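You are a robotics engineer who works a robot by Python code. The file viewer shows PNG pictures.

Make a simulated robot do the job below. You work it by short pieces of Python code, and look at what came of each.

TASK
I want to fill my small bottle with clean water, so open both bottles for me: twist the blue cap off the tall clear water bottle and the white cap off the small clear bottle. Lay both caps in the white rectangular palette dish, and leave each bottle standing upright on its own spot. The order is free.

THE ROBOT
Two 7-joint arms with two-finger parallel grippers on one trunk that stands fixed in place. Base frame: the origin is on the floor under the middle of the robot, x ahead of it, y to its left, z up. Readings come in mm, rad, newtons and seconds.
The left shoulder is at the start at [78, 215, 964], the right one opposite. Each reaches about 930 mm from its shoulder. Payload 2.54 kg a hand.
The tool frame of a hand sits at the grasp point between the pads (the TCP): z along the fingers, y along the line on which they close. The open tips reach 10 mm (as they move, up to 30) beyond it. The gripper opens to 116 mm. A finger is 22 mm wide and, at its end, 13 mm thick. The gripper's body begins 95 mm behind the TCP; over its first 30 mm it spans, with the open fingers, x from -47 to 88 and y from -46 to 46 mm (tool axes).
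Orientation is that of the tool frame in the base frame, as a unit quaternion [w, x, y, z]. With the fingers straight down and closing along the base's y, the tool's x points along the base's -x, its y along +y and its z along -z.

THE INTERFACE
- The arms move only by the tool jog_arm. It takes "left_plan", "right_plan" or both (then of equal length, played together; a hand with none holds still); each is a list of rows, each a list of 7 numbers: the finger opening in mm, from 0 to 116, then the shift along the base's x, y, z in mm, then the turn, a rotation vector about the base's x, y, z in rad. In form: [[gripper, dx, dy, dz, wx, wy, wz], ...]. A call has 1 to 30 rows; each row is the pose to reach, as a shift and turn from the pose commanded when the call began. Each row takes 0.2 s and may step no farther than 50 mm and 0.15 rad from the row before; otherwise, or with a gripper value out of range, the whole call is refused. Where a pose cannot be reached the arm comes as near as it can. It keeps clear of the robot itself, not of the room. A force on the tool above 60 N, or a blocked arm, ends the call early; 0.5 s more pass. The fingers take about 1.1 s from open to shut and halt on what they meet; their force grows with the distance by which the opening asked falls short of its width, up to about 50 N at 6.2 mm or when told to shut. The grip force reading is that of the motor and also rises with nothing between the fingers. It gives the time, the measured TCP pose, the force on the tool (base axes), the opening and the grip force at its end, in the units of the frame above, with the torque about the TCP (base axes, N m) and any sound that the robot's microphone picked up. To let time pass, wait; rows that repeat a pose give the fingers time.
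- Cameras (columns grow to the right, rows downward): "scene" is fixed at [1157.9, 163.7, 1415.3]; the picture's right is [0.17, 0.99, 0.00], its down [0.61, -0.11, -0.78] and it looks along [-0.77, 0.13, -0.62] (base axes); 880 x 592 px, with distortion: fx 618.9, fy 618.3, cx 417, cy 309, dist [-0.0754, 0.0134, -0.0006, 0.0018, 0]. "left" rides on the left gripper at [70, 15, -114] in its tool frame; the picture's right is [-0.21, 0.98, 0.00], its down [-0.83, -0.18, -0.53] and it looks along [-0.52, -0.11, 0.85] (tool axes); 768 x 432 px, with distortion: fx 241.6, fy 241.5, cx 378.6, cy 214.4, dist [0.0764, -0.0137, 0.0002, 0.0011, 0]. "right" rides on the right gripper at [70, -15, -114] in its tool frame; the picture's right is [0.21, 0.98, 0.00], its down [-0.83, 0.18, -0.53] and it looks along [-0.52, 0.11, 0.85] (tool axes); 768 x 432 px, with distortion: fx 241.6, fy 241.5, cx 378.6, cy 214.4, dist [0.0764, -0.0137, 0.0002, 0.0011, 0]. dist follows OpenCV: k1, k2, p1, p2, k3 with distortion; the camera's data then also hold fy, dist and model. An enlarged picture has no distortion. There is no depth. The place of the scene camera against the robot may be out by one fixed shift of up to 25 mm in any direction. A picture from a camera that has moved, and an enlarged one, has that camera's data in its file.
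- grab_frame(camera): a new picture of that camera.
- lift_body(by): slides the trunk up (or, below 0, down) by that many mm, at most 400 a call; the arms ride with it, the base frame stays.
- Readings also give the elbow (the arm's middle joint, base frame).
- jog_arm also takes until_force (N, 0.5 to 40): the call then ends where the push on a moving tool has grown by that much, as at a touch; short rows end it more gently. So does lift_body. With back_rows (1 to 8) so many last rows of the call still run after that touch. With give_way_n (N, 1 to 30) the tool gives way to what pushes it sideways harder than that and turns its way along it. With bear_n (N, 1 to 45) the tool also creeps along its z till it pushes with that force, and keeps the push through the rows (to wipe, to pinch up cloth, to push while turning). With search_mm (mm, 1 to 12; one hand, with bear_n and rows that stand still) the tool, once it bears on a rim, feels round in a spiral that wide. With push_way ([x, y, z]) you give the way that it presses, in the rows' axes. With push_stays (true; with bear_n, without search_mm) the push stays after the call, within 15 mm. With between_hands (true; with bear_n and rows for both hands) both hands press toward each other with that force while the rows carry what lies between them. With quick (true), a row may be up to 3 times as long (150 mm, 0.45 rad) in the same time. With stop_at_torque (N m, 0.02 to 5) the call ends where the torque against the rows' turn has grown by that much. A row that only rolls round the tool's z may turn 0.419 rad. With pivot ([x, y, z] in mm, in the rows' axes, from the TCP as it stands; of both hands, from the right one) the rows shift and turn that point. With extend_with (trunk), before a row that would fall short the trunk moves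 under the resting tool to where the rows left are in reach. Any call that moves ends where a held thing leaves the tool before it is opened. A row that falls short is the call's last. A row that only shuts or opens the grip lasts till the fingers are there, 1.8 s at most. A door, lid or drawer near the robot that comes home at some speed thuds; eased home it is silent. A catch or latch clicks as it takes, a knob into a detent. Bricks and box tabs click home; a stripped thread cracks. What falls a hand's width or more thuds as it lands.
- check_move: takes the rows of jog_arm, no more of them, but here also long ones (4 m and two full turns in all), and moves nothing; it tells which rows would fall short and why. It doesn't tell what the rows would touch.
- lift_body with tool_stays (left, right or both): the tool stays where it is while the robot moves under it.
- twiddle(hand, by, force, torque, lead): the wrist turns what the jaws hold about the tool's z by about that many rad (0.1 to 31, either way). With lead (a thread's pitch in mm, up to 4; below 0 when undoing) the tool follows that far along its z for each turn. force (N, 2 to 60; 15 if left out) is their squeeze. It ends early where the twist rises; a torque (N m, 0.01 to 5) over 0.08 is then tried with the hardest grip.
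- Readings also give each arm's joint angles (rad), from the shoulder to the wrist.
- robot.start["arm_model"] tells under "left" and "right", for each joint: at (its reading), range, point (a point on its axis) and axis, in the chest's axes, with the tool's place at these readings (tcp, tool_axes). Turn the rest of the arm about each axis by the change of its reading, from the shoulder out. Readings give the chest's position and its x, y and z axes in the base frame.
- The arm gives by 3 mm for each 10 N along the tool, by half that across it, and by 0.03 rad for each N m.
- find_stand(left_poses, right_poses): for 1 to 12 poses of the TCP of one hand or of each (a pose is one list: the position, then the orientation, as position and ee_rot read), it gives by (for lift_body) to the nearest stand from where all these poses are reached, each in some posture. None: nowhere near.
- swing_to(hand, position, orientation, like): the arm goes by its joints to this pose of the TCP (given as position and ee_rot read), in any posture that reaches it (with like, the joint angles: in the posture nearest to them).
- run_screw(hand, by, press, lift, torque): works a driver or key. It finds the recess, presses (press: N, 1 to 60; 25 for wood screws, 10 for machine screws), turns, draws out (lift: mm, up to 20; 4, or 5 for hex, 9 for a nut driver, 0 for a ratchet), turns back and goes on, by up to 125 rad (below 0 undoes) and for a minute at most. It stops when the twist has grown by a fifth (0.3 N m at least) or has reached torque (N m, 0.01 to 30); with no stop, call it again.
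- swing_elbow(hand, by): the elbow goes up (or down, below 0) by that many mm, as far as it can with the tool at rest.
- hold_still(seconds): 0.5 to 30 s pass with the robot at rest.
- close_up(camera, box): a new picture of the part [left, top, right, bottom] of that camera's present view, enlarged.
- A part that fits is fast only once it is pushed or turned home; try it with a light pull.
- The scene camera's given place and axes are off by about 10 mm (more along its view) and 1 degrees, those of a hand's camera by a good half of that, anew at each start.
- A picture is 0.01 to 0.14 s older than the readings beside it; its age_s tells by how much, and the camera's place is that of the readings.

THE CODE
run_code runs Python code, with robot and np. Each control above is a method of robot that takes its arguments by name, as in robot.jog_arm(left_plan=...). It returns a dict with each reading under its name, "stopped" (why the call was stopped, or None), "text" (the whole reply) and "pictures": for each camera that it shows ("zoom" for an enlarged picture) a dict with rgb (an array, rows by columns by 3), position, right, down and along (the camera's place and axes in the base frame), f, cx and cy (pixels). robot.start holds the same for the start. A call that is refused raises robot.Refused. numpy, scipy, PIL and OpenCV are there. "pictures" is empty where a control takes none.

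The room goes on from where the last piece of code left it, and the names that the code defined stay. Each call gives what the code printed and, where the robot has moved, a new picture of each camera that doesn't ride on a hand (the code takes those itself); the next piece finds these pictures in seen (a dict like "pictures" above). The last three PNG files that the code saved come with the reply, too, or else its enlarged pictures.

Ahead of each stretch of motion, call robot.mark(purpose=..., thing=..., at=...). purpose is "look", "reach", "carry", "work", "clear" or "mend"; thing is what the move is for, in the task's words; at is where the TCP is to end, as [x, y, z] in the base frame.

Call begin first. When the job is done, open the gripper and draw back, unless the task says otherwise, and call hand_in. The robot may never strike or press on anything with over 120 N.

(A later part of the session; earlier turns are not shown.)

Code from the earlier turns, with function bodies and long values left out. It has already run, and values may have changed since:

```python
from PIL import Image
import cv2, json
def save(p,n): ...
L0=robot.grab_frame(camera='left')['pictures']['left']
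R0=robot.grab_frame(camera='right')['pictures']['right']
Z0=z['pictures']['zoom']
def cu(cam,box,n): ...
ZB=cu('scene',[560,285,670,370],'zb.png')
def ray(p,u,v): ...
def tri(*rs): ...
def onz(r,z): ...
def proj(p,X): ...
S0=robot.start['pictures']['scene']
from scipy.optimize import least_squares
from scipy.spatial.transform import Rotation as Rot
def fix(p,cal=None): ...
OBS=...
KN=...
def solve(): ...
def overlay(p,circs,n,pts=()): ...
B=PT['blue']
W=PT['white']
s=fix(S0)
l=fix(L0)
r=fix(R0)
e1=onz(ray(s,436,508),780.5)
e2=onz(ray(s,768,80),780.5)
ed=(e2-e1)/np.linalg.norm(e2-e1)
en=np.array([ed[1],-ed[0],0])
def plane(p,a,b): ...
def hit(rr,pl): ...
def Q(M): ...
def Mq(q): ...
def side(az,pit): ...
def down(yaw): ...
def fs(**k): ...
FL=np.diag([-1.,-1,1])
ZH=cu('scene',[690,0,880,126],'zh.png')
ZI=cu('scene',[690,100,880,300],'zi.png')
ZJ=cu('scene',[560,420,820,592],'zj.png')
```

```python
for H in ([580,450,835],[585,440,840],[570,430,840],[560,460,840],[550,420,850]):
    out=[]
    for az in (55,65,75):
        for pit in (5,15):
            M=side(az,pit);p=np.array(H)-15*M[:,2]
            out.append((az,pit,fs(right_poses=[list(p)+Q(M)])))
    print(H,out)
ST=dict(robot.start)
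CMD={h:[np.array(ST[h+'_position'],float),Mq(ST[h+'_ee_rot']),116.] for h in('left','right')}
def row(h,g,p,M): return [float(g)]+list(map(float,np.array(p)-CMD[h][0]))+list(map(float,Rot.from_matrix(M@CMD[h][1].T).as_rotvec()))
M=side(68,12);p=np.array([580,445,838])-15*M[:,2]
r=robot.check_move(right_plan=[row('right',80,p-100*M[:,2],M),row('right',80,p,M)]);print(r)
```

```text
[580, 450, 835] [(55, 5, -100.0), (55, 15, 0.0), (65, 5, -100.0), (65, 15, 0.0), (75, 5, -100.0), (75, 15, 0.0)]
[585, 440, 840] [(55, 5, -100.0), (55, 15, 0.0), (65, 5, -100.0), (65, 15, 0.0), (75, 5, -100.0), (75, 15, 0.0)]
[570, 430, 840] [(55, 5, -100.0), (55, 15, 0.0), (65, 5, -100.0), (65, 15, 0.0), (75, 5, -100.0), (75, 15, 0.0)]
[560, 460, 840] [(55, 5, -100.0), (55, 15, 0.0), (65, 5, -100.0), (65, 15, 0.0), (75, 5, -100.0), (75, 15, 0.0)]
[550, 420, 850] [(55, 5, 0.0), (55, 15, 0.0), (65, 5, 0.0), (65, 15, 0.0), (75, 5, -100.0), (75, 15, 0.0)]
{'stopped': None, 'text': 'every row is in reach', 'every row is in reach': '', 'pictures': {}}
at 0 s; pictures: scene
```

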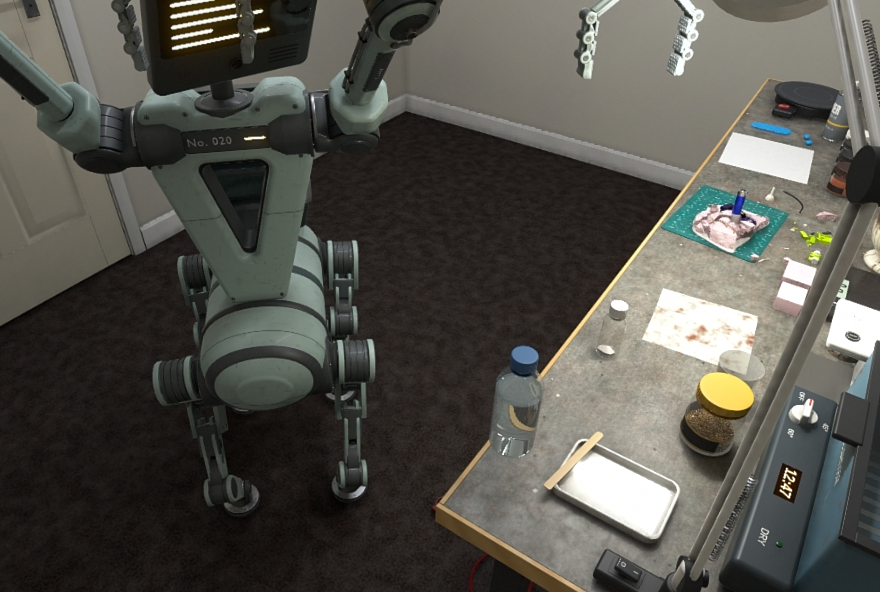

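```python
AM=robot.start['arm_model']
def fk(h,q,chest=None):
    m=AM[h];chest=np.array(ST['chest position'] if chest is None else chest)
    Rm=np.eye(3);t=np.zeros(3);pts=[]
    for i in range(7):
        a=np.array(m['axis'][i]);a=a/np.linalg.norm(a);p=np.array(m['point'][i]);pts.append(Rm@p+t+chest)
        Ri=Rot.from_rotvec(a*(q[i]-m['at'][i])).as_matrix()
        t=Rm@(p-Ri@p)+t;Rm=Rm@Ri
    return Rm@np.array(m['tcp'])+t+chest,Rm@np.array(m['tool_axes']).T,pts
def ik(h,p,M,q0,chest=None):
    lo,hi=np.array(AM[h]['range']).T;q0=np.clip(q0,lo+1e-3,hi-1e-3)
    def f(q):
        a,b,_=fk(h,q,chest);return np.r_[a-p,300*Rot.from_matrix(b@M.T).as_rotvec(),0.5*(q-q0)]
    s=least_squares(f,q0,bounds=(lo,hi));return s.x,np.linalg.norm(s.fun[:6])
qr=np.array([1.3,-0.3,-1.5,0.8,0,0.2,0])
for H in([535.6,535.2,815],[550,505,815],[560,480,820],[570,465,825],[580,450,830]):
    for az,pit in((65,15),(75,15),(75,10),(80,5),(70,25)):
        M=side(az,pit);p=np.array(H)-15*M[:,2]
        q,e=ik('right',p,M,qr);print(H,az,pit,q.round(2),round(e,1),fs(right_poses=[list(p)+Q(M)]))
```

```text
[535.6, 535.2, 815] 65 15 [ 1.33 -0.4  -1.57  1.08  0.39 -0.39 -2.15] 37.9 None
[535.6, 535.2, 815] 75 15 [ 1.35 -0.4  -1.57  0.98  1.01 -0.22 -2.78] 32.0 None
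[535.6, 535.2, 815] 75 10 [ 1.31 -0.4  -1.57  0.97  0.78 -0.13 -2.6 ] 28.9 None
[535.6, 535.2, 815] 80 5 [ 1.27 -0.4  -1.57  0.91 -0.46  0.07 -1.41] 29.0 None
[535.6, 535.2, 815] 70 25 [ 1.44 -0.4  -1.57  1.04  0.97 -0.43 -2.63] 45.6 None
[550, 505, 815] 65 15 [ 1.35 -0.4  -1.57  1.04  0.45 -0.37 -2.19] 11.4 None
[550, 505, 815] 75 15 [ 1.38 -0.4  -1.59  0.93  1.26 -0.2  -3.  ] 7.1 None
[550, 505, 815] 75 10 [ 1.33 -0.4  -1.58  0.91  1.21 -0.1  -3.  ] 3.9 -100.0
[550, 505, 815] 80 5 [ 1.28 -0.4  -1.57  0.84 -0.25  0.14 -1.61] 5.7 -100.0
[550, 505, 815] 70 25 [ 1.45 -0.4  -1.57  0.99 -2.06  0.43  0.42] 20.2 None
[560, 480, 820] 65 15 [ 1.62 -0.4  -1.9   1.07  0.2  -0.28 -1.48] 0.0 0.0
[560, 480, 820] 75 15 [ 1.61 -0.38 -1.91  0.97 -0.67 -0.01 -0.66] 0.0 0.0
[560, 480, 820] 75 10 [ 1.48 -0.35 -1.78  0.98 -0.78 -0.03 -0.75] 0.0 -100.0
[560, 480, 820] 80 5 [ 1.22 -0.35 -1.44  0.89 -0.77  0.19 -1.22] 0.0 -100.0
[560, 480, 820] 70 25 [ 1.54 -0.4  -1.66  0.96 -1.89  0.38  0.38] 0.0 0.0
[570, 465, 825] 65 15 [ 1.75 -0.4  -2.04  1.1  -0.04 -0.26 -1.03] 0.0 0.0
[570, 465, 825] 75 15 [ 1.61 -0.34 -1.89  1.   -0.68  0.01 -0.68] 0.0 0.0
[570, 465, 825] 75 10 [ 1.48 -0.3  -1.76  1.01 -0.78 -0.02 -0.77] 0.0 -100.0
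[570, 465, 825] 80 5 [ 1.24 -0.3  -1.44  0.92 -0.76  0.2  -1.21] 0.0 -100.0
[570, 465, 825] 70 25 [ 1.75 -0.4  -1.95  0.99 -1.6   0.18  0.46] 0.0 0.0
[580, 450, 830] 65 15 [ 1.84 -0.4  -2.15  1.13 -0.27 -0.27 -0.66] 0.0 0.0
[580, 450, 830] 75 15 [ 1.61 -0.29 -1.87  1.03 -0.68  0.03 -0.69] 0.0 0.0
[580, 450, 830] 75 10 [ 1.48 -0.26 -1.74  1.04 -0.78  0.   -0.79] 0.0 -100.0
[580, 450, 830] 80 5 [ 1.25 -0.26 -1.44  0.95 -0.75  0.22 -1.2 ] 0.0 -100.0
[580, 450, 830] 70 25 [ 1.86 -0.4  -2.09  1.02 -1.2   0.08  0.23] 0.0 0.0
at 0 s; pictures: scene
```

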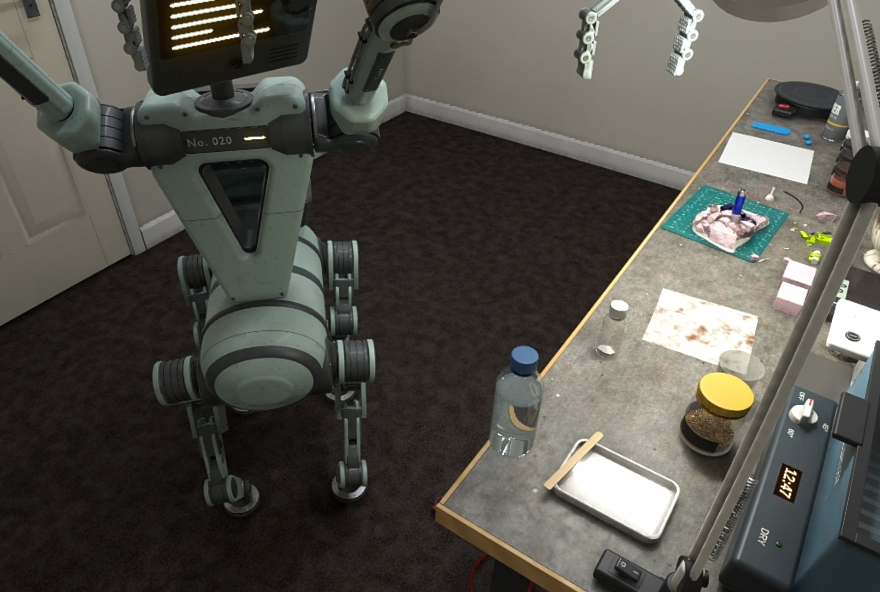

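```python
def sm(t): return t*t*(3-2*t)
def ease(t,a=0.25):
    v=1/(1-a)
    return v*t*t/(2*a) if t<a else (1-v*(1-t)**2/(2*a) if t>1-a else v*(t-a/2))
def bez(P,t):
    P=[np.array(p,float) for p in P]
    while len(P)>1:P=[a+(b-a)*t for a,b in zip(P,P[1:])]
    return P[0]
def path(h,n,p=None,M=None,g=None,via=(),spin=0.,gwin=(0,1),rwin=(0,1),e=ease):
    """poses along a smooth curve; spin: roll about tool -z (ccw from above) that is part of the turn to M"""
    p0,M0,g0=CMD[h];p=p0 if p is None else p;g=g0 if g is None else g
    Sp=lambda s:Rot.from_rotvec([0,0,-spin*s]).as_matrix()
    M=M0@Sp(1) if M is None else M
    rv=Rot.from_matrix(M@(M0@Sp(1)).T).as_rotvec();out=[]
    win=lambda t,w:float(np.clip((t-w[0])/(w[1]-w[0]),0,1))
    for i in range(1,n+1):
        t=i/n;s=e(t);sr=e(win(t,rwin))
        out.append((g0+(g-g0)*win(t,gwin),bez([p0,*via,p],s),Rot.from_rotvec(rv*sr).as_matrix()@M0@Sp(sr)))
    return out
def rows(h,ps):
    out=[];prev=np.zeros(3)
    for g,p,M in ps:
        r=row(h,g,p,M);v=np.array(r[4:]);a=np.linalg.norm(v)
        if a>1e-6:
            v=min([v,v*(a-2*np.pi)/a],key=lambda c:np.linalg.norm(c-prev))
        prev=v;out.append(r[:4]+list(map(float,v)))
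    return out
def show(r):
    print('t',r['time_s'],'stopped',r['stopped'],'chest z',r['chest position'][2])
    for h in('left','right'):
        print(h,r[h+'_position'],'cmd',CMD[h][0].round(1),'rerr',Rot.from_matrix(Mq(r[h+'_ee_rot'])@CMD[h][1].T).as_rotvec().round(3),'F',r[h+'_ft_force'],'T',r[h+'_wrist_torque'],'w',r[h+'_gripper_width'],'gf',r[h+'_grasp_force'],'\n   q',r[h+'_joint angles'],'elb',r[h+'_elbow'])
    for ln in r['text'].split('\n'):
        if not ln.startswith(('left_','right_','chest','trunk travel','time_s')):print('  >',ln)
def chk(left=None,right=None):
    k={h+'_plan':rows(h,p) for h,p in(('left',left),('right',right)) if p}
    t=robot.check_move(**k)['text'];print('check:',t);return t.startswith('every row is in reach')
def go(left=None,right=None,quiet=False,**kw):
    global ST
    k={h+'_plan':rows(h,p) for h,p in(('left',left),('right',right)) if p}
    r=robot.jog_arm(**k,**kw);ST=r
    for h,p in(('left',left),('right',right)):
        if p:
            CMD[h]=[np.array(p[-1][1],float),p[-1][2],p[-1][0]]
            if r['stopped']: CMD[h][0]=np.array(r[h+'_position'],float);CMD[h][1]=Mq(r[h+'_ee_rot'])
    if not quiet or r['stopped']:show(r)
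    return r
HM=side(65,15);H=np.array([572,462,822.])
pl=path('left',24,[535.6,535.2,915],down(-4.7),56,via=[[400,500,935]],spin=-4.7,gwin=(.5,.8))
pr=path('right',24,H-85*HM[:,2],HM,70,via=[H-230*HM[:,2]+[0,0,20]],gwin=(.5,.8),rwin=(0,.9))
chk(pl,pr)
```

```text
check: every row is in reach
at 0 s; pictures: scene
```

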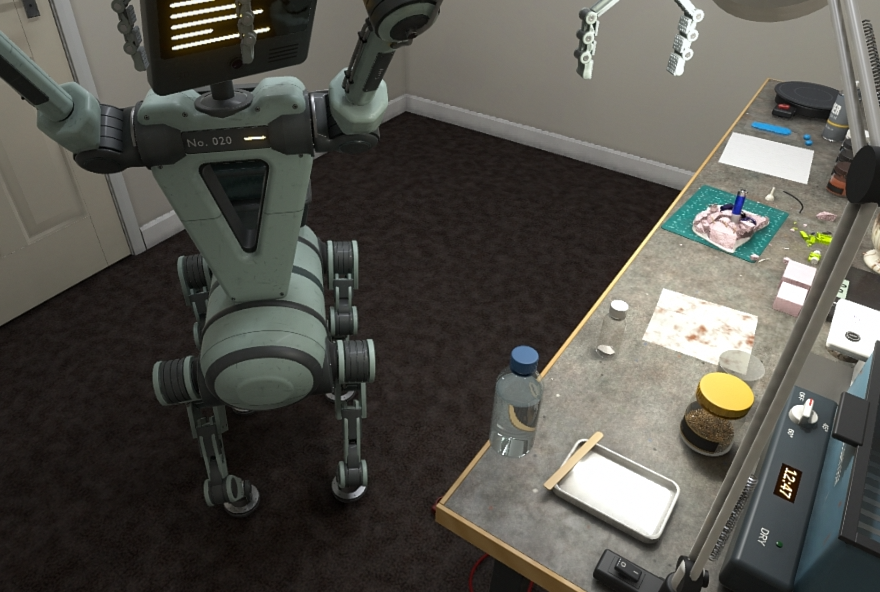

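```python
def steps(h,ps):
    a=[(0,*CMD[h][:2])]+list(ps)
    return round(max(np.linalg.norm(x[1]-y[1]) for x,y in zip(a,a[1:])),1),round(max(Rot.from_matrix(x[2]@y[2].T).magnitude() for x,y in zip(a,a[1:])),3)
print(steps('left',pl),steps('right',pr))
robot.mark(purpose='reach',thing='white cap of the small clear bottle',at=[535.6,535.2,886])
try:
    r=go(pl,pr)
except robot.Refused as e: print('refused',e)
```

```text
(np.float64(20.0), 0.261) (np.float64(38.1), 0.14)
refused row 4 steps farther than a row can; nothing moved
at 0 s; pictures: scene
```

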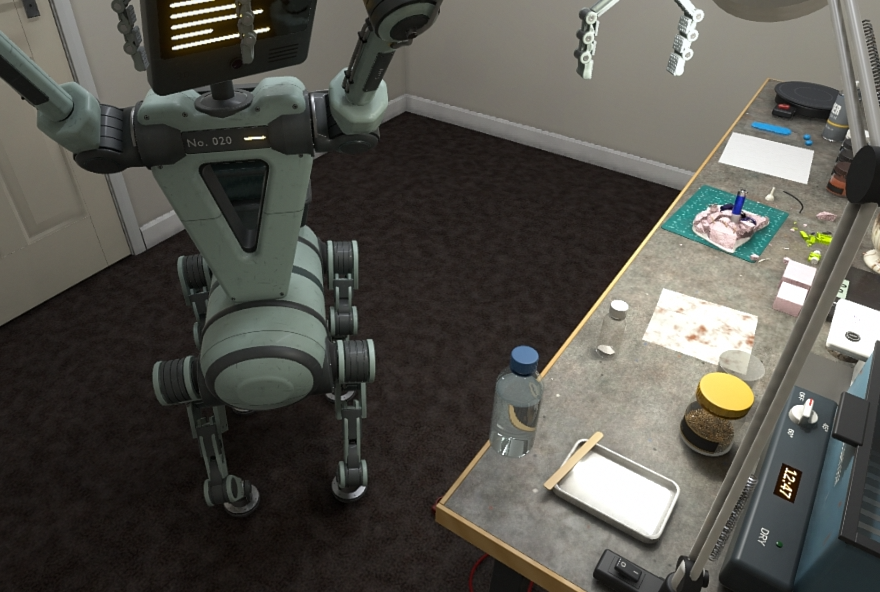

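```python
def path(h,n,p=None,M=None,g=None,via=(),spin=0.,gwin=(0,1),rwin=(0,1),a=.25,ar=.2):
    p0,M0,g0=CMD[h];p=p0 if p is None else p;g=g0 if g is None else g
    Sp=lambda s:Rot.from_rotvec([0,0,-spin*s]).as_matrix()
    M=M0@Sp(1) if M is None else M
    rv=Rot.from_matrix(M@(M0@Sp(1)).T).as_rotvec();out=[]
    win=lambda t,w:float(np.clip((t-w[0])/(w[1]-w[0]),0,1))
    for i in range(1,n+1):
        t=i/n;s=ease(t,a);sr=ease(win(t,rwin),ar)
        out.append((g0+(g-g0)*win(t,gwin),bez([p0,*via,p],s),Rot.from_rotvec(rv*sr).as_matrix()@M0@Sp(sr)))
    return out
pl=path('left',30,[535.6,535.2,918],down(-4.1),44,via=[[400,500,935]],spin=-4.1,gwin=(.55,.8),ar=.07)
pr=path('right',30,H-85*HM[:,2],HM,66,via=[H-230*HM[:,2]+[0,0,20]],gwin=(.55,.8),rwin=(0,.85))
print(steps('left',pl),steps('right',pr))
def cu(cam,box,n):
    p=robot.close_up(camera=cam,box=[int(b) for b in box])['pictures']['zoom'];p['cam']=cam;save(p,n);return p
def gf(cam,n):
    p=robot.grab_frame(camera=cam)['pictures'][cam];p['cam']=cam
    if n:save(p,n)
    return p
def look(cam,X,w,n):
    u,v=proj(fix(gf(cam,None)),X)[0];Wd,Hh=(880,592) if cam=='scene' else (768,432);hh=w*Hh/Wd
    u=np.clip(u,w/2,Wd-w/2);v=np.clip(v,hh/2,Hh-hh/2)
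    return cu(cam,[u-w/2,v-hh/2,u+w/2,v+hh/2],n)
if chk(pl,pr):
    robot.mark(purpose='reach',thing='white cap of the small clear bottle',at=[535.6,535.2,886])
    r=go(pl,pr)
    A1=look('left',[535.6,535.2,875],180,'a.png');B1=look('right',[535.6,535.2,850],260,'b.png');C1=look('scene',[535.6,535.2,870],150,'c.png')
```

```text
(np.float64(16.1), 0.147) (np.float64(30.6), 0.111)
check: every row is in reach
t 6.5 stopped None chest z 963.7
left [535.4, 536.6, 918.3] cmd [535.6 535.2 918. ] rerr [ 0.002  0.004 -0.   ] F [0.2, -0.1, -0.4] T [0.0, -0.02, 0.02] w 43.9 gf 0.1 
   q [2.388, 0.131, 2.239, 1.208, 0.508, 1.36, -1.871] elb [322.0, 277.1, 1204.6]
right [538.7, 387.1, 843.7] cmd [537.3 387.6 844. ] rerr [-0.001 -0.006  0.002] F [0.0, -0.6, -0.8] T [-0.01, 0.0, -0.01] w 65.3 gf 0.0 
   q [1.93, -0.253, -2.115, 1.456, -0.178, -0.417, -0.773] elb [392.8, -113.0, 1072.1]
  > left joints allow a turn about the tool's z of: [1.222, -5.236]
  > right joints allow a turn about the tool's z of: [4.189, -0.873]
at 6 s; pictures: scene, a.png, b.png, c.png
```

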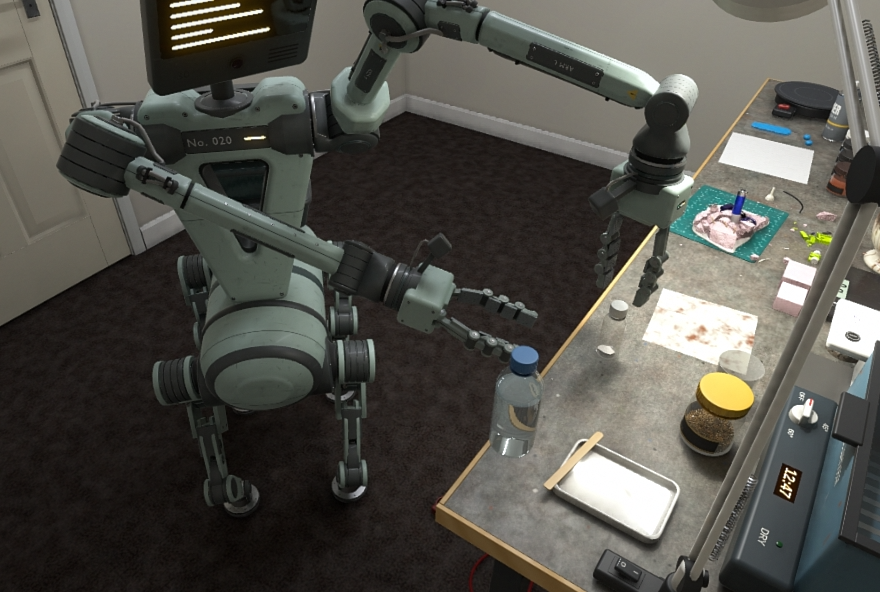

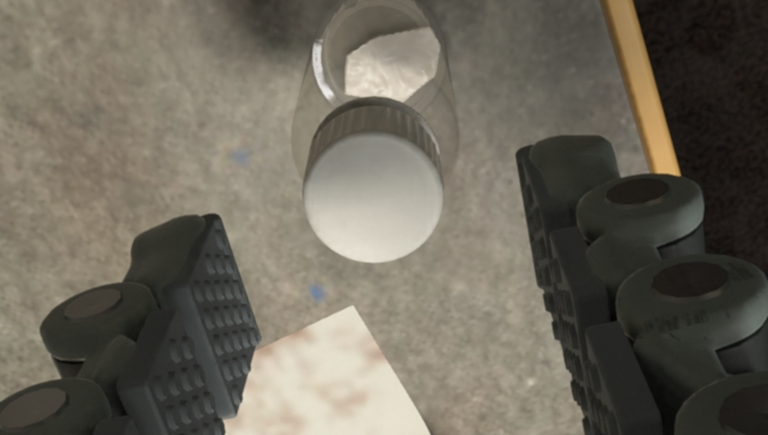

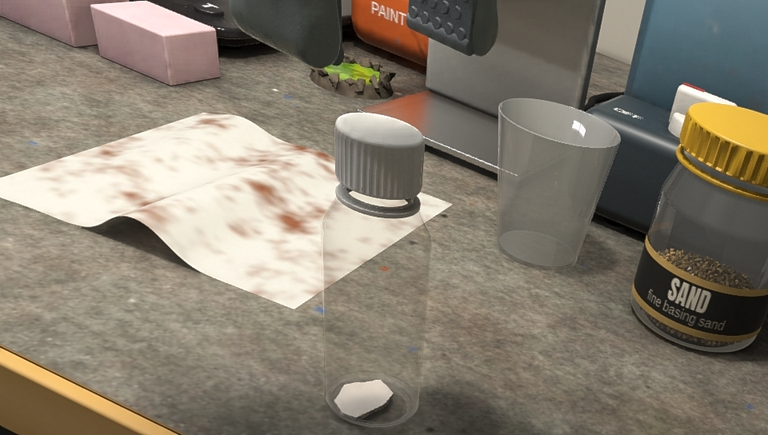

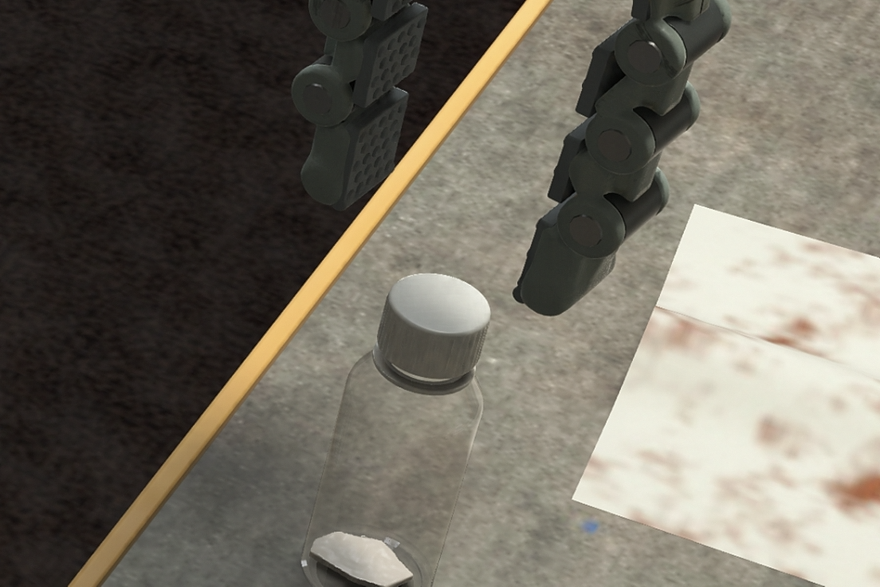

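```python
OBS['white'][1].extend([(A1,373,196.5),(B1,379.5,130)])
OBS['p1'][1].extend([(A1,353,305),(B1,296,309)])
OBS['bdot']=(1,[(ZB,649,406),(A1,317,293),(B1,319,310)])
OBS['p4'][1].append((B1,452,204))
OBS['t1']=(0,[(A1,217,215),(B1,472,55),(C1,515,297)])
OBS['t2']=(0,[(A1,260,338),(B1,408,28)])
OBS['t3']=(0,[(A1,518,151),(C1,343,210)])
PT,ZT=solve()
Ml=Mq(ST['left_ee_rot']);pl0=np.array(ST['left_position'])
for n in('t1','t2','t3','white'):print(n,(Ml.T@(PT[n]-pl0)).round(1))
W=PT['white'];B=PT['blue']
overlay(B1,[(W[0],W[1],W[2],12),(W[0],W[1],W[2]-14,12),(W[0],W[1],W[2]-19,12),(W[0],W[1],ZT,16),(W[0],W[1],ZT+58,16)],'b.png')
```

```text
cost 23.957116445916586 table 780.8 1.2
scene [-12.0674   1.2359  29.3922  -0.0143  -0.0046  -0.0066]
left [ 2.9033  5.1153  1.4106 -0.0069  0.0004  0.0034]
right [ 3.1775 -1.0868  0.0737  0.0057  0.0061 -0.0109]
blue [670.8 352.5 930.4] [0.9 1.1 1.1] [0.5, 0.3, 0.6]
white [536.4 536.  868.8] [0.7 0.7 1.1] [0.2, 0.2, 0.3, 0.5, 0.3]
flake [533.1 535.3 783.7] [0.8 0.8 1.3] [0.7, 0.8, 0.7]
p1 [518.6 600.3 781. ] [0.7 0.8 1.2] [0.2, 0.4, 0.3, 0.1, 0.4]
p2 [406.8 690.5 781. ] [1.  1.2 1.3] [0.3, 0.4, 0.2]
p3 [498.6 807.4 780.8] [1.2 1.5 1.3] [0.2, 0.0, 0.2]
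p4 [613.4 715.4 780.4] [0.9 1.2 1.2] [0.2, 0.2, 0.2, 0.3]
bdot [528.3 600.6 780.6] [0.8 1.  1.3] [0.3, 0.5, 0.6]
wdot1 [416.2 656.4 780.7] [1.  1.1 1.3] [0.3, 0.2, 0.4]
wdot2 [393.7 842.6 780.7] [1.3 1.7 1.3] [0.1, 0.1, 0.1]
wdot3 [605.5 436.8 780.7] [1.  0.9 1.2] [0.3, 0.3]
wdot4 [745.2 360.7 780.8] [1.1 1.2 1.3] [0.1, 0.1]
corner [744.4 244.1 780.8] [1.2 1.  1.2] [0.2, 0.2, 0.1]
st1 [687.8 462.  795.5] [1.  1.1 1.4] [0.4, 0.4]
st2 [752.5 369.7 796.7] [1.1 1.3 1.5] [0.4, 0.4]
t1 [560.  539.3 889. ] [0.8 1.  1.3] [0.4, 0.5, 0.2]
t2 [547.3 557.1 888.3] [0.9 1.6 1.5] [0.1, 0.1]
t3 [523.  513.4 889.5] [1.5 1.1 1.9] [0.2, 0.2]
0.8 0.9 0.4 0.9 0.8 t1 [ 12.1 -21.7  29.2]
t2 [ -9.8 -21.6  30. ]
t3 [12.  23.4 28.8]
white [ 1.3 -0.5 49.5]
at 6 s; pictures: b.png
```

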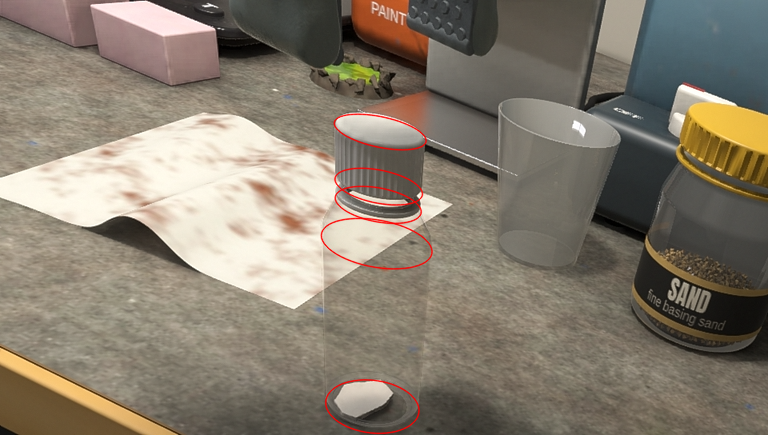

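```python
for n,c in(('t1',[11,-22,29.3]),('t2',[-11,-22,29.3]),('t3',[11,22,29.3])):
    for p,u,v in OBS.pop(n)[1]:
        KN+= [(p,pl0+Ml@c,u,v)]*3
import io,contextlib
with contextlib.redirect_stdout(io.StringIO()): PT,ZT=solve()
W=PT['white'].copy();B=PT['blue'].copy();print(W,B,ZT,Ml.T@(W-pl0))
tgt=np.array([W[0],W[1]-0.8,W[2]+18.0])
pl=path('left',8,tgt,down(-4.95),36,spin=-.85,gwin=(0,.6))
print(steps('left',pl))
if chk(pl):
    robot.mark(purpose='reach',thing='white cap of the small clear bottle',at=list(map(float,tgt)))
    r=go(pl)
    A2=look('left',W,160,'a.png');B2=look('right',W-[0,0,10],160,'b.png');C2=look('scene',W,130,'c.png')
```

```text
[536.35823502 536.65719908 868.9315973 ] [671.29391002 353.36067064 930.32862933] 780.4934159094004 [ 0.67912105 -0.90818121 49.3647108 ]
(np.float64(5.2), 0.133)
check: every row is in reach
t 8.5 stopped None chest z 963.4
left [537.4, 535.3, 888.1] cmd [536.4 535.9 886.9] rerr [ 0.003  0.002 -0.003] F [-1.6, -0.3, 0.1] T [0.01, 0.0, -0.02] w 36.8 gf 0.1 
   q [2.402, 0.168, 2.33, 1.257, 0.435, 1.262, -2.684] elb [317.5, 288.3, 1208.6]
right [538.7, 387.0, 843.6] cmd [537.3 387.6 844. ] rerr [-0.001 -0.005  0.001] F [-0.2, -0.2, 0.7] T [0.02, 0.02, 0.04] w 65.3 gf 0.1 
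   q [1.932, -0.253, -2.117, 1.456, -0.18, -0.417, -0.773] elb [392.8, -113.0, 1072.1]
  > left joints allow a turn about the tool's z of: [0.524, -5.934]
at 9 s; pictures: scene, a.png, b.png, c.png
```

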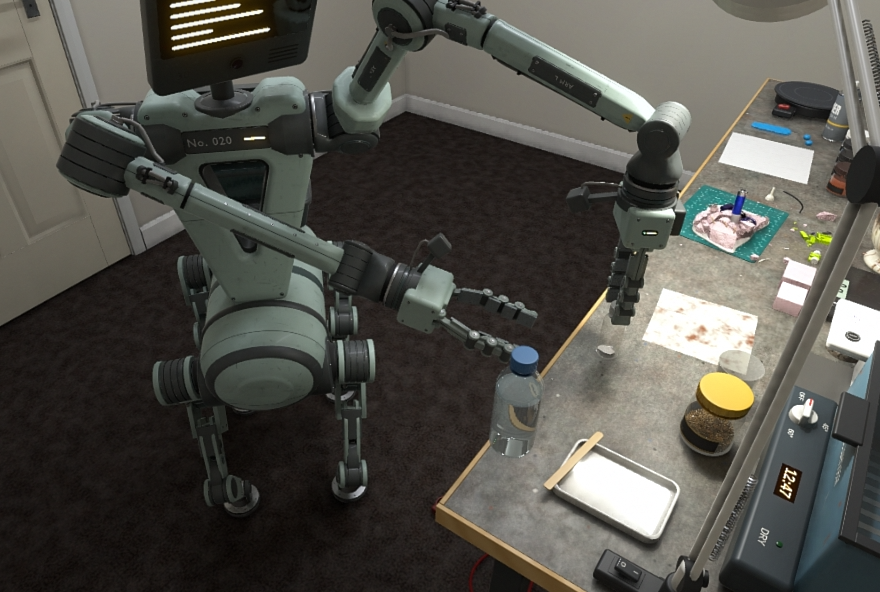

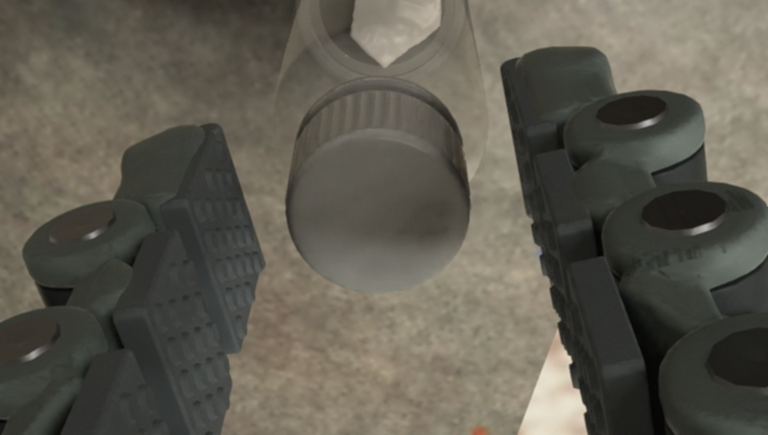

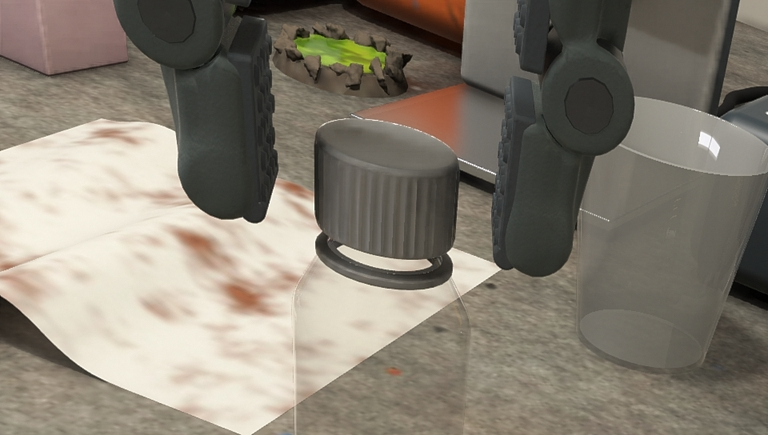

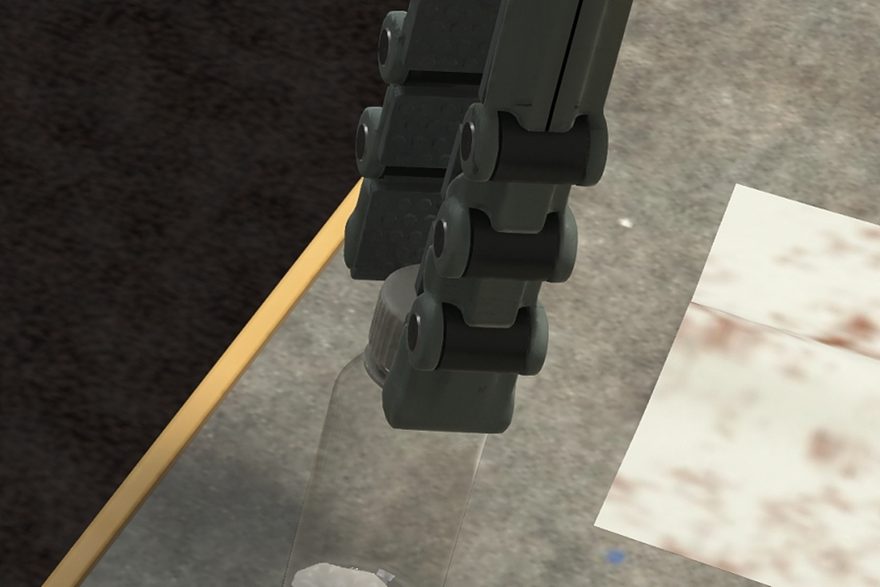

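```python
def tool(h): return np.array(ST[h+'_position'],float),Mq(ST[h+'_ee_rot'])
def intool(h,p,u,v,z):
    o,d=ray(fix(p),u,v);t,M=tool(h);o=M.T@(o-t);d=M.T@d;return (o+d*(z-o[2])/d[2]).round(1)
for uv in[(217,126),(264,267),(502,66)]:print(intool('left',A2,*uv,29.6))
X,e=tri(ray(fix(A2),378,210),ray(fix(B2),387,145));t,M=tool('left');print(X,e,M.T@(X-t))
overlay(A2,[(X[0],X[1],X[2]-.7,12)],'a.png')
```

```text
[ 12.  -18.4  29.6]
[ -9.8 -18.1  29.6]
[12.1 19.6 29.6]
[536.  534.5 870.2] [0.1, 0.1] [ 1.15518958  1.11226224 17.90079355]
at 9 s; pictures: a.png
```

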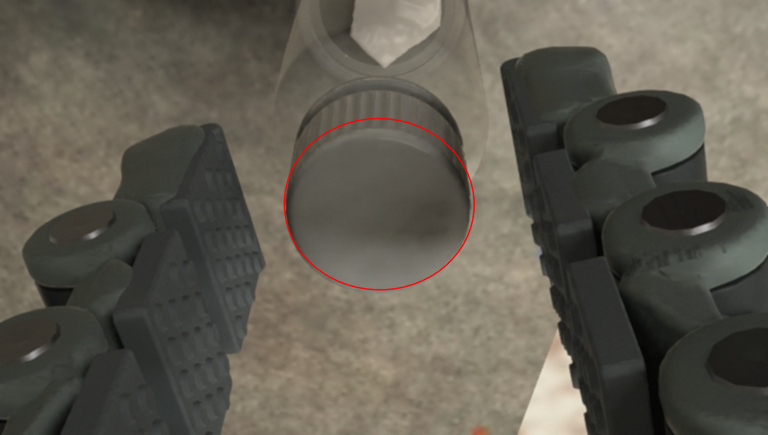

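```python
def grip(h,g,n=1): return [(g,CMD[h][0].copy(),CMD[h][1])]*n
WHOME=CMD['left'][0].copy();WHOME_MEAS=np.array(ST['left_position'])
r=go(grip('left',0))
if 19<r['left_gripper_width']<27:
    LH=np.array([H[0],H[1],WHOME[2]+12])
    pl=path('left',12,LH,via=[WHOME+[0,0,18],LH+[12,40,3]])
    pr=path('right',12,H-15*HM[:,2],g=54,gwin=(.7,1))
    if chk(pl,pr):
        robot.mark(purpose='carry',thing='small clear bottle',at=list(map(float,LH)))
        r=go(pl,pr)
        A3=look('left',H,260,'a.png');B3=look('right',H+[0,0,15],330,'b.png');C3=look('scene',H+[0,0,20],170,'c.png')
```

```text
t 9.5 stopped None chest z 963.4
left [537.4, 535.4, 888.1] cmd [536.4 535.9 886.9] rerr [ 0.003  0.002 -0.001] F [0.1, 0.3, -1.0] T [-0.02, 0.0, -0.02] w 23.2 gf 50.1 
   q [2.402, 0.168, 2.33, 1.257, 0.435, 1.262, -2.684] elb [317.5, 288.3, 1208.6]
right [538.7, 387.0, 843.6] cmd [537.3 387.6 844. ] rerr [-0.001 -0.005  0.001] F [0.3, 0.5, -0.7] T [0.03, 0.02, -0.04] w 65.3 gf 0.1 
   q [1.932, -0.253, -2.117, 1.456, -0.18, -0.417, -0.773] elb [392.8, -113.0, 1072.1]
  > left joints allow a turn about the tool's z of: [0.524, -5.934]
check: every row is in reach
t 11.8 stopped stopped in row 10 (left hand): the held thing left the tool; the commanded pose is now the measured one chest z 963.9
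left [573.8, 471.4, 900.8] cmd [573.8 471.4 900.8] rerr [0. 0. 0.] F [-0.6, -0.5, -0.2] T [-0.04, -0.03, 0.02] w 0.0 gf 33.8 
   q [2.372, 0.04, 2.358, 1.244, 0.504, 1.309, -2.59] elb [333.7, 241.7, 1206.1]
right [564.3, 443.8, 827.8] cmd [564.3 443.8 827.8] rerr [0. 0. 0.] F [0.3, -0.8, -0.4] T [-0.01, -0.01, 0.0] w 60.8 gf 0.0 
   q [1.792, -0.398, -2.096, 1.136, -0.159, -0.278, -0.846] elb [389.5, -64.4, 1022.6]
  > left joints allow a turn about the tool's z of: [0.524, -5.934]
  > right joints allow a turn about the tool's z of: [3.491, -2.269]
  > stopped in row 10 (left hand): the held thing left the tool; the commanded pose is now the measured one
at 13 s; pictures: scene, a.png, b.png, c.png
```

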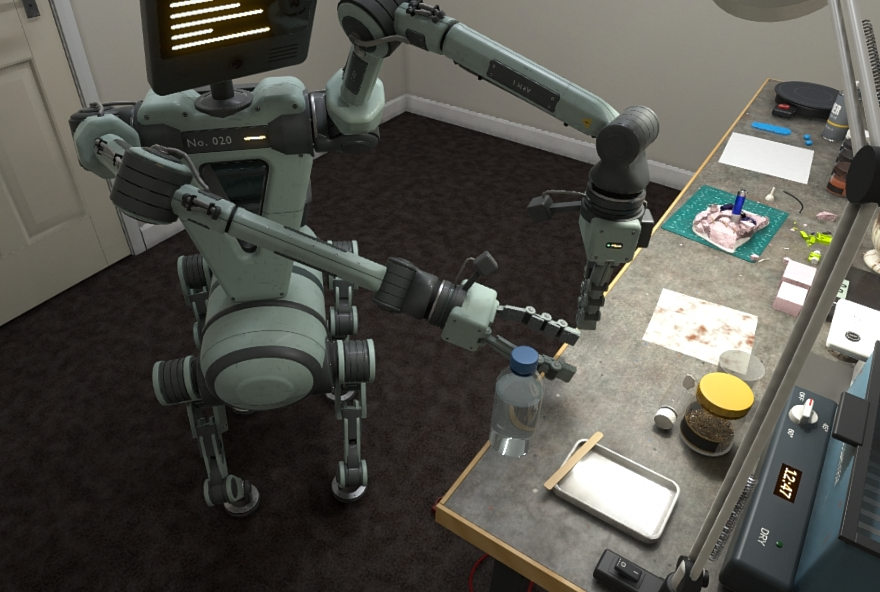

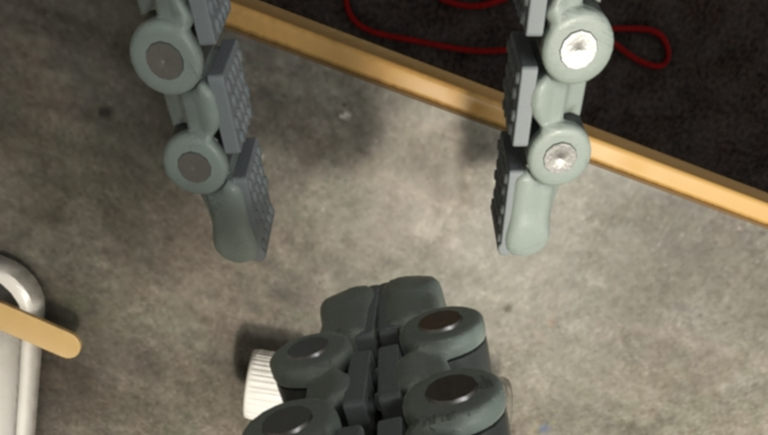

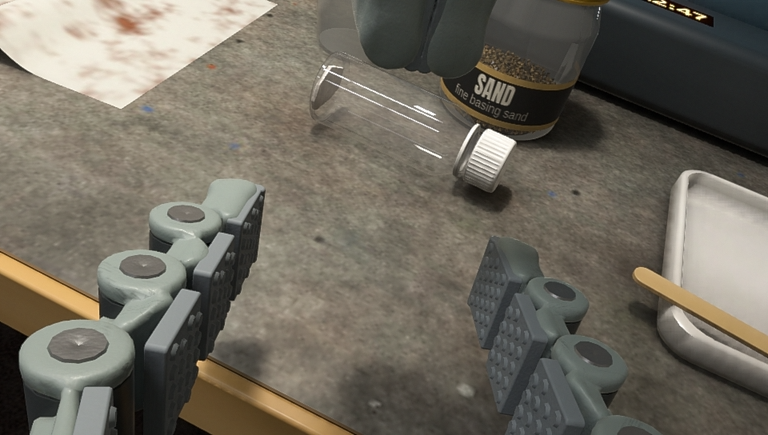

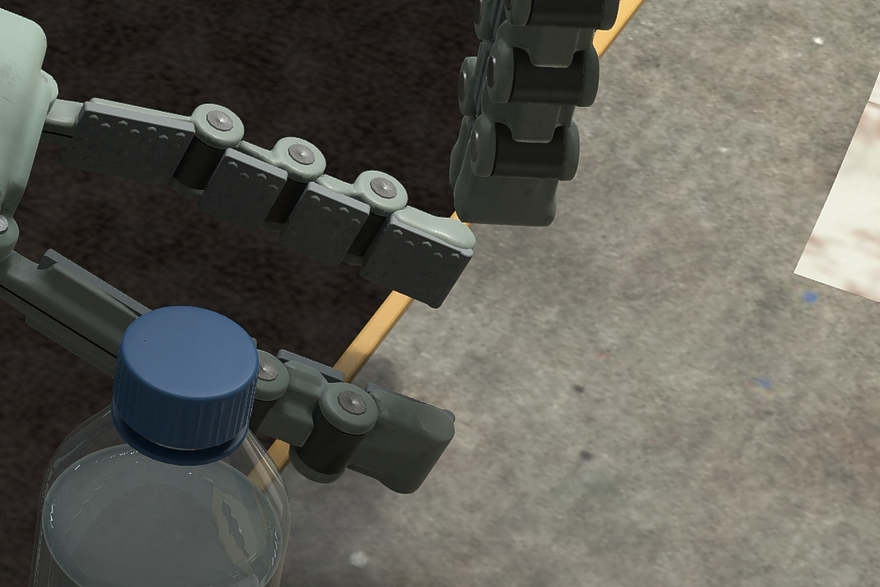

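```python
X0=[660,560,797]
B4=look('right',X0,200,'a.png');C4=look('scene',[680,575,800],150,'b.png');F4=look('right',np.array(ST['left_position'])+[0,0,0],300,'c.png')
```

```text
at 13 s; pictures: a.png, b.png, c.png
```

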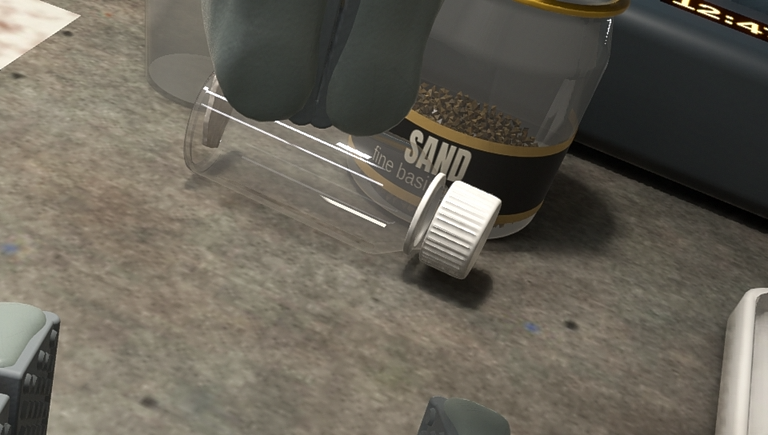

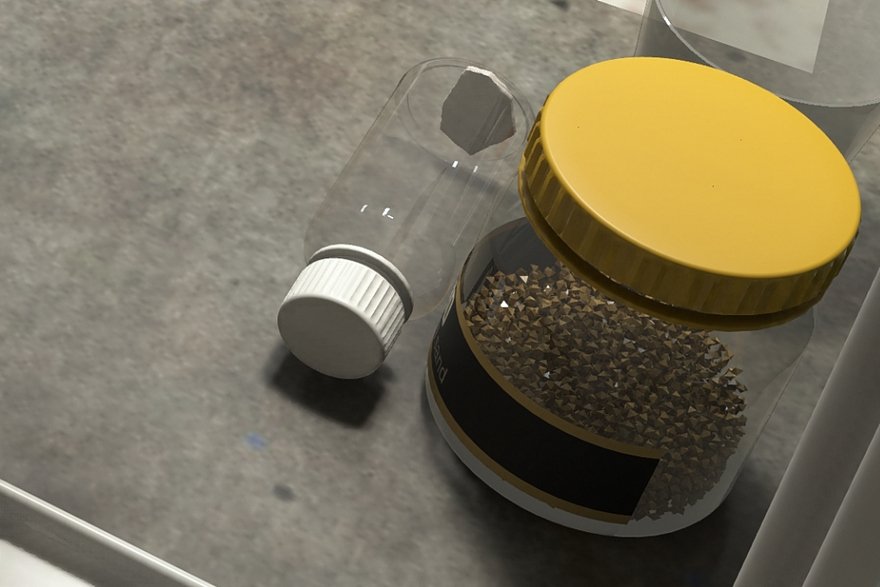

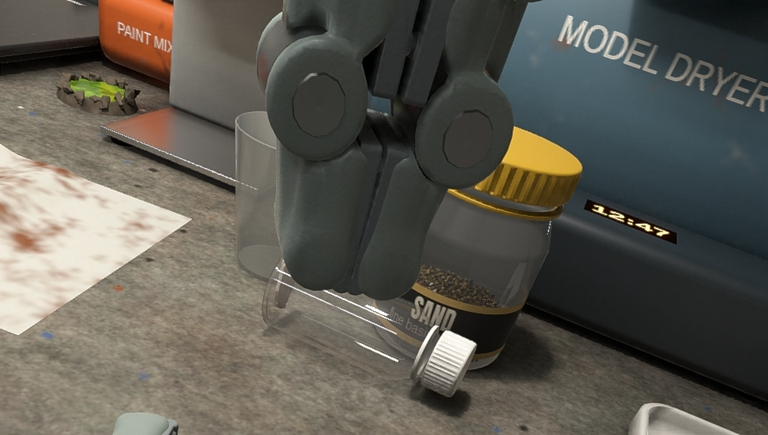

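```python
ct=onz(ray(fix(C4),330,336),796.7);bs=onz(ray(fix(C4),466,112),796.7);print(ct,bs,np.linalg.norm(ct-bs))
print(onz(ray(fix(B4),481,240),796.7),onz(ray(fix(B4),207,122),796.7))
J=onz(ray(fix(C4),701,166),863.8);print('jar',J,onz(ray(fix(Z0),655,234),863.8))
def ov3(p,circs,n):
    im=p['rgb'].copy();q=fix(p);t=np.linspace(0,2*np.pi,60)[:,None]
    for c,ax,r in circs:
        ax=np.array(ax,float);ax/=np.linalg.norm(ax);u=np.cross(ax,[.3,.5,.8]);u/=np.linalg.norm(u);v=np.cross(ax,u)
        uv=proj(q,np.array(c)+r*(np.cos(t)*u+np.sin(t)*v))
        cv2.polylines(im,[(uv*16).astype(np.int32)],True,(255,0,0),1,cv2.LINE_AA,4)
    Image.fromarray(im).save(n)
ax=(ct-bs)/np.linalg.norm(ct-bs);print(ax,np.degrees(np.arctan2(ax[1],ax[0])))
def bottle(ct,ax): return [(ct-.7*ax,ax,11.7),(ct-13.5*ax,ax,11.7),(ct-30*ax,ax,16),(ct-86*ax,ax,16)]
up=np.array([0,0,1.])
cs=bottle(ct,ax)+[(J,up,31),([J[0],J[1],786],up,34)]
ov3(B4,cs,'a.png');ov3(C4,cs,'b.png')
nn=np.array([-ax[1],ax[0],0]);print('jar rel cap top: along',(J-ct)@ax,'lateral',(J-ct)@nn)
cup=np.array([646,667,0]);print('cup',(cup-ct)@ax,(cup-ct)@nn)
```

```text
[685.4 547.5 796.7] [626.2 611.8 796.7] 87.40211667917423
[683.7 548.5 796.7] [622.7 609.5 796.7]
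jar [705.3 601.6 863.8] [705.6 600.1 863.8]
[ 0.67732913 -0.73568012  0.        ] -47.364716939829115
jar rel cap top: along -26.321444919287245 lateral 51.28354060866829
cup -114.60054264780334 51.95503464370902
at 13 s; pictures: a.png, b.png
```

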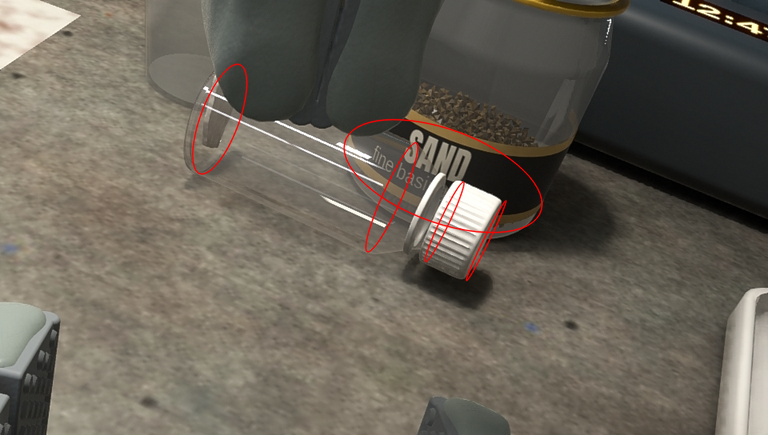

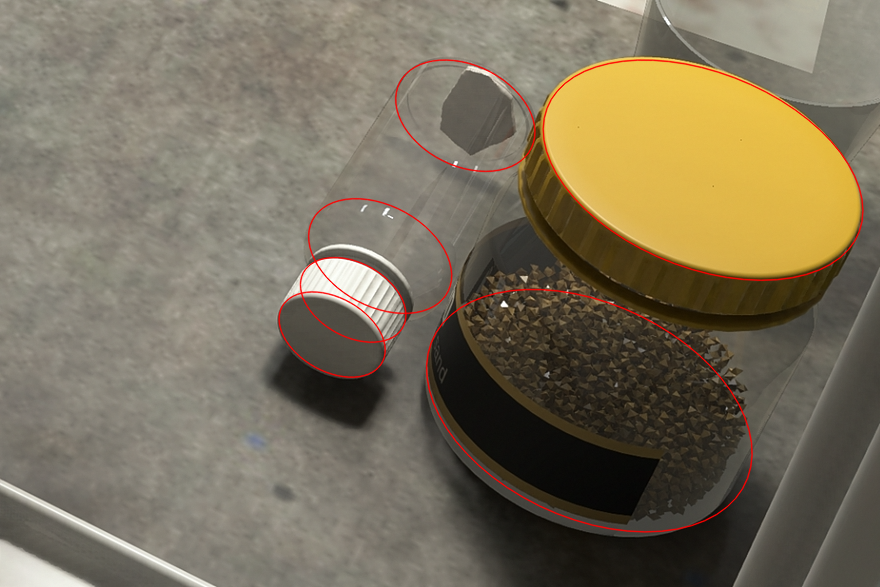

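```python
Cb=np.array([654.7,579.2,796.7]);azb=np.radians(-46.5)
def endgrip(az,lean):
    a=np.array([np.cos(az),np.sin(az),0]);n=np.array([-a[1],a[0],0]);l=np.radians(lean)
    z=np.sin(l)*n-np.cos(l)*up;x=-np.cos(l)*n-np.sin(l)*up
    return np.stack([x,np.cross(z,x),z],1)
def rhand(az,pit=15):
    a=np.array([np.cos(az),np.sin(az),0]);n=np.array([-a[1],a[0],0]);l=np.radians(pit);k=np.radians(15)
    b=np.cos(l)*n-np.sin(l)*up;z=np.cos(k)*b-np.sin(k)*a;x=np.sin(k)*b+np.cos(k)*a
    return np.stack([x,np.cross(z,x),z],1),a
print('dryer',tri(ray(fix(L0),468,262),ray(fix(S0),805,412)))
for lean in(12,18):
    ML=endgrip(azb,lean)
    print(lean,robot.check_move(left_plan=[row('left',104,Cb-60*ML[:,2],ML),row('left',104,Cb-13*ML[:,2],ML)])['text'])
    print(ik('left',Cb-13*ML[:,2],ML,np.array(ST['left_joint angles'])))
ML=endgrip(azb,15)
MR,a=rhand(np.radians(-38));G=np.array([566,466,850.])  # right grip point on bottle axis
ML2=endgrip(np.radians(-38),0);Cb2=G+9*a
Lr=[row('left',104,Cb-60*ML[:,2],ML),row('left',104,Cb-13*ML[:,2],ML),row('left',88,Cb2-13*ML2[:,2]+[30,40,0],ML2),row('left',88,Cb2-13*ML2[:,2],ML2)]
Rr=[row('right',56,G-70*MR[:,2],MR)]*3+[row('right',56,G-15*MR[:,2],MR)]
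print(robot.check_move(left_plan=Lr,right_plan=Rr)['text'])
```

```text
dryer (array([737.7, 695.5, 844.5]), [0.6, 0.6])
12 left hand would fall short: row 1, 2 (row 1: joint 3, 7 at its end (1 is at the shoulder); short by 7.0 mm and 0.035 rad; another posture of the arm reaches the last pose; with extend_with the robot looks for a place from which the rows are in reach)
(array([ 2.13234195,  0.31859703,  2.56563   ,  0.88578582,  0.29017507,  1.06095088, -3.00197   ]), np.float64(14.398864176510338))
18 left hand would fall short: row 2 (row 2: joint 3, 7 at its end (1 is at the shoulder); short by 48.0 mm and 0.035 rad; another posture of the arm reaches the last pose; with extend_with the robot looks for a place from which the rows are in reach)
(array([ 2.20706879,  0.27058089,  2.56563   ,  1.06602994,  0.26560541,  0.85985626, -3.00197   ]), np.float64(14.05452979747841))
left hand would fall short: row 2 (row 2: joint 3, 7 at its end (1 is at the shoulder); short by 48.0 mm and 0.035 rad; another posture of the arm reaches the last pose; with extend_with the robot looks for a place from which the rows are in reach)
at 13 s; pictures: scene
```

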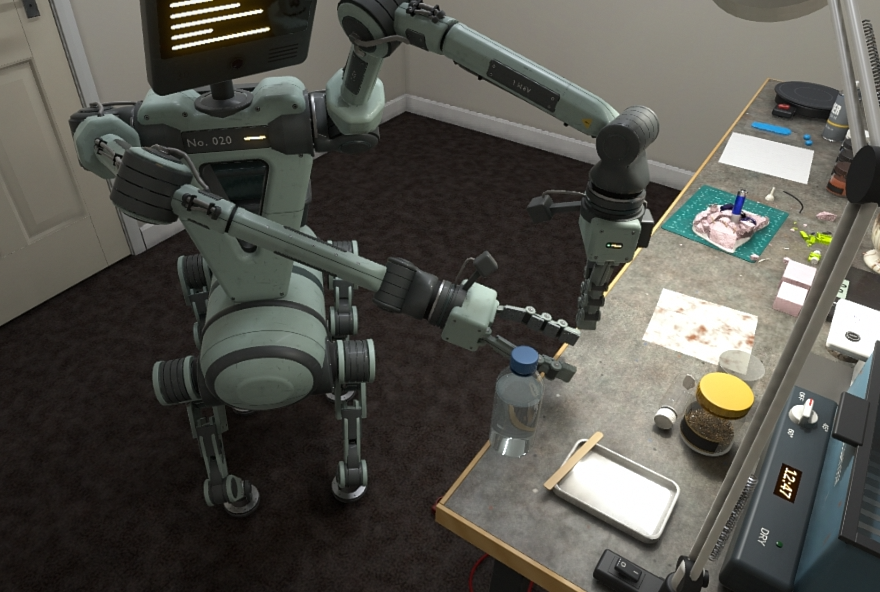

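```python
ML=endgrip(azb,14)@FL
ML2=endgrip(np.radians(-38),0)@FL
pl=path('left',20,Cb-60*ML[:,2],ML,106,via=[[615,540,915]],spin=2.57,gwin=(.5,.9),ar=.12)
pr=path('right',20,G-65*MR[:,2],MR,56,via=[G-65*MR[:,2]],rwin=(.2,1),gwin=(0,.2))
print(steps('left',pl),steps('right',pr))
Lx=pl+[(104,Cb-13*ML[:,2],ML),(88,Cb-50*ML[:,2],ML),(88,Cb2-13*ML2[:,2]+[30,40,0],ML2),(88,Cb2-13*ML2[:,2],ML2),(88,Cb2-13*ML2[:,2],ML2),(104,Cb2-70*ML2[:,2],ML2)]
Rx=pr+[pr[-1]]*3+[(56,G-15*MR[:,2],MR),(32,G-15*MR[:,2],MR),(32,G-15*MR[:,2],MR)]
chk(Lx,Rx)
# clearance of the right hand (box incl. camera) from the water bottle
def clear(ps,c,r,ztop):
    gx=np.array([[x,y,z] for x in np.linspace(-47,100,12) for y in np.linspace(-50,50,7) for z in np.linspace(-150,-95,5)])
    best=1e9
    for g,p,M in ps:
        fx=np.array([[x,s*(g/2+y),z] for x in(-13,13) for s in(-1,1) for y in(0,25) for z in np.linspace(-90,30,13)])
        X=np.r_[gx,fx]@M.T+p
        d=np.hypot(np.maximum(np.linalg.norm(X[:,:2]-c[:2],axis=1)-r,0),np.maximum(X[:,2]-ztop,0));best=min(best,d.min())
    return round(best,1)
print('R-blue',clear(Rx,B,28,931),'L-blue',clear(Lx,B,28,931),'L-jar',clear(Lx,J,35,865),'L-cup',clear(Lx,cup,25,840))
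```

```text
(np.float64(9.6), 0.147) (np.float64(6.1), 0.127)
check: every row is in reach
R-blue 21.0 L-blue 39.2 L-jar 13.7 L-cup 12.1
at 13 s; pictures: scene
```

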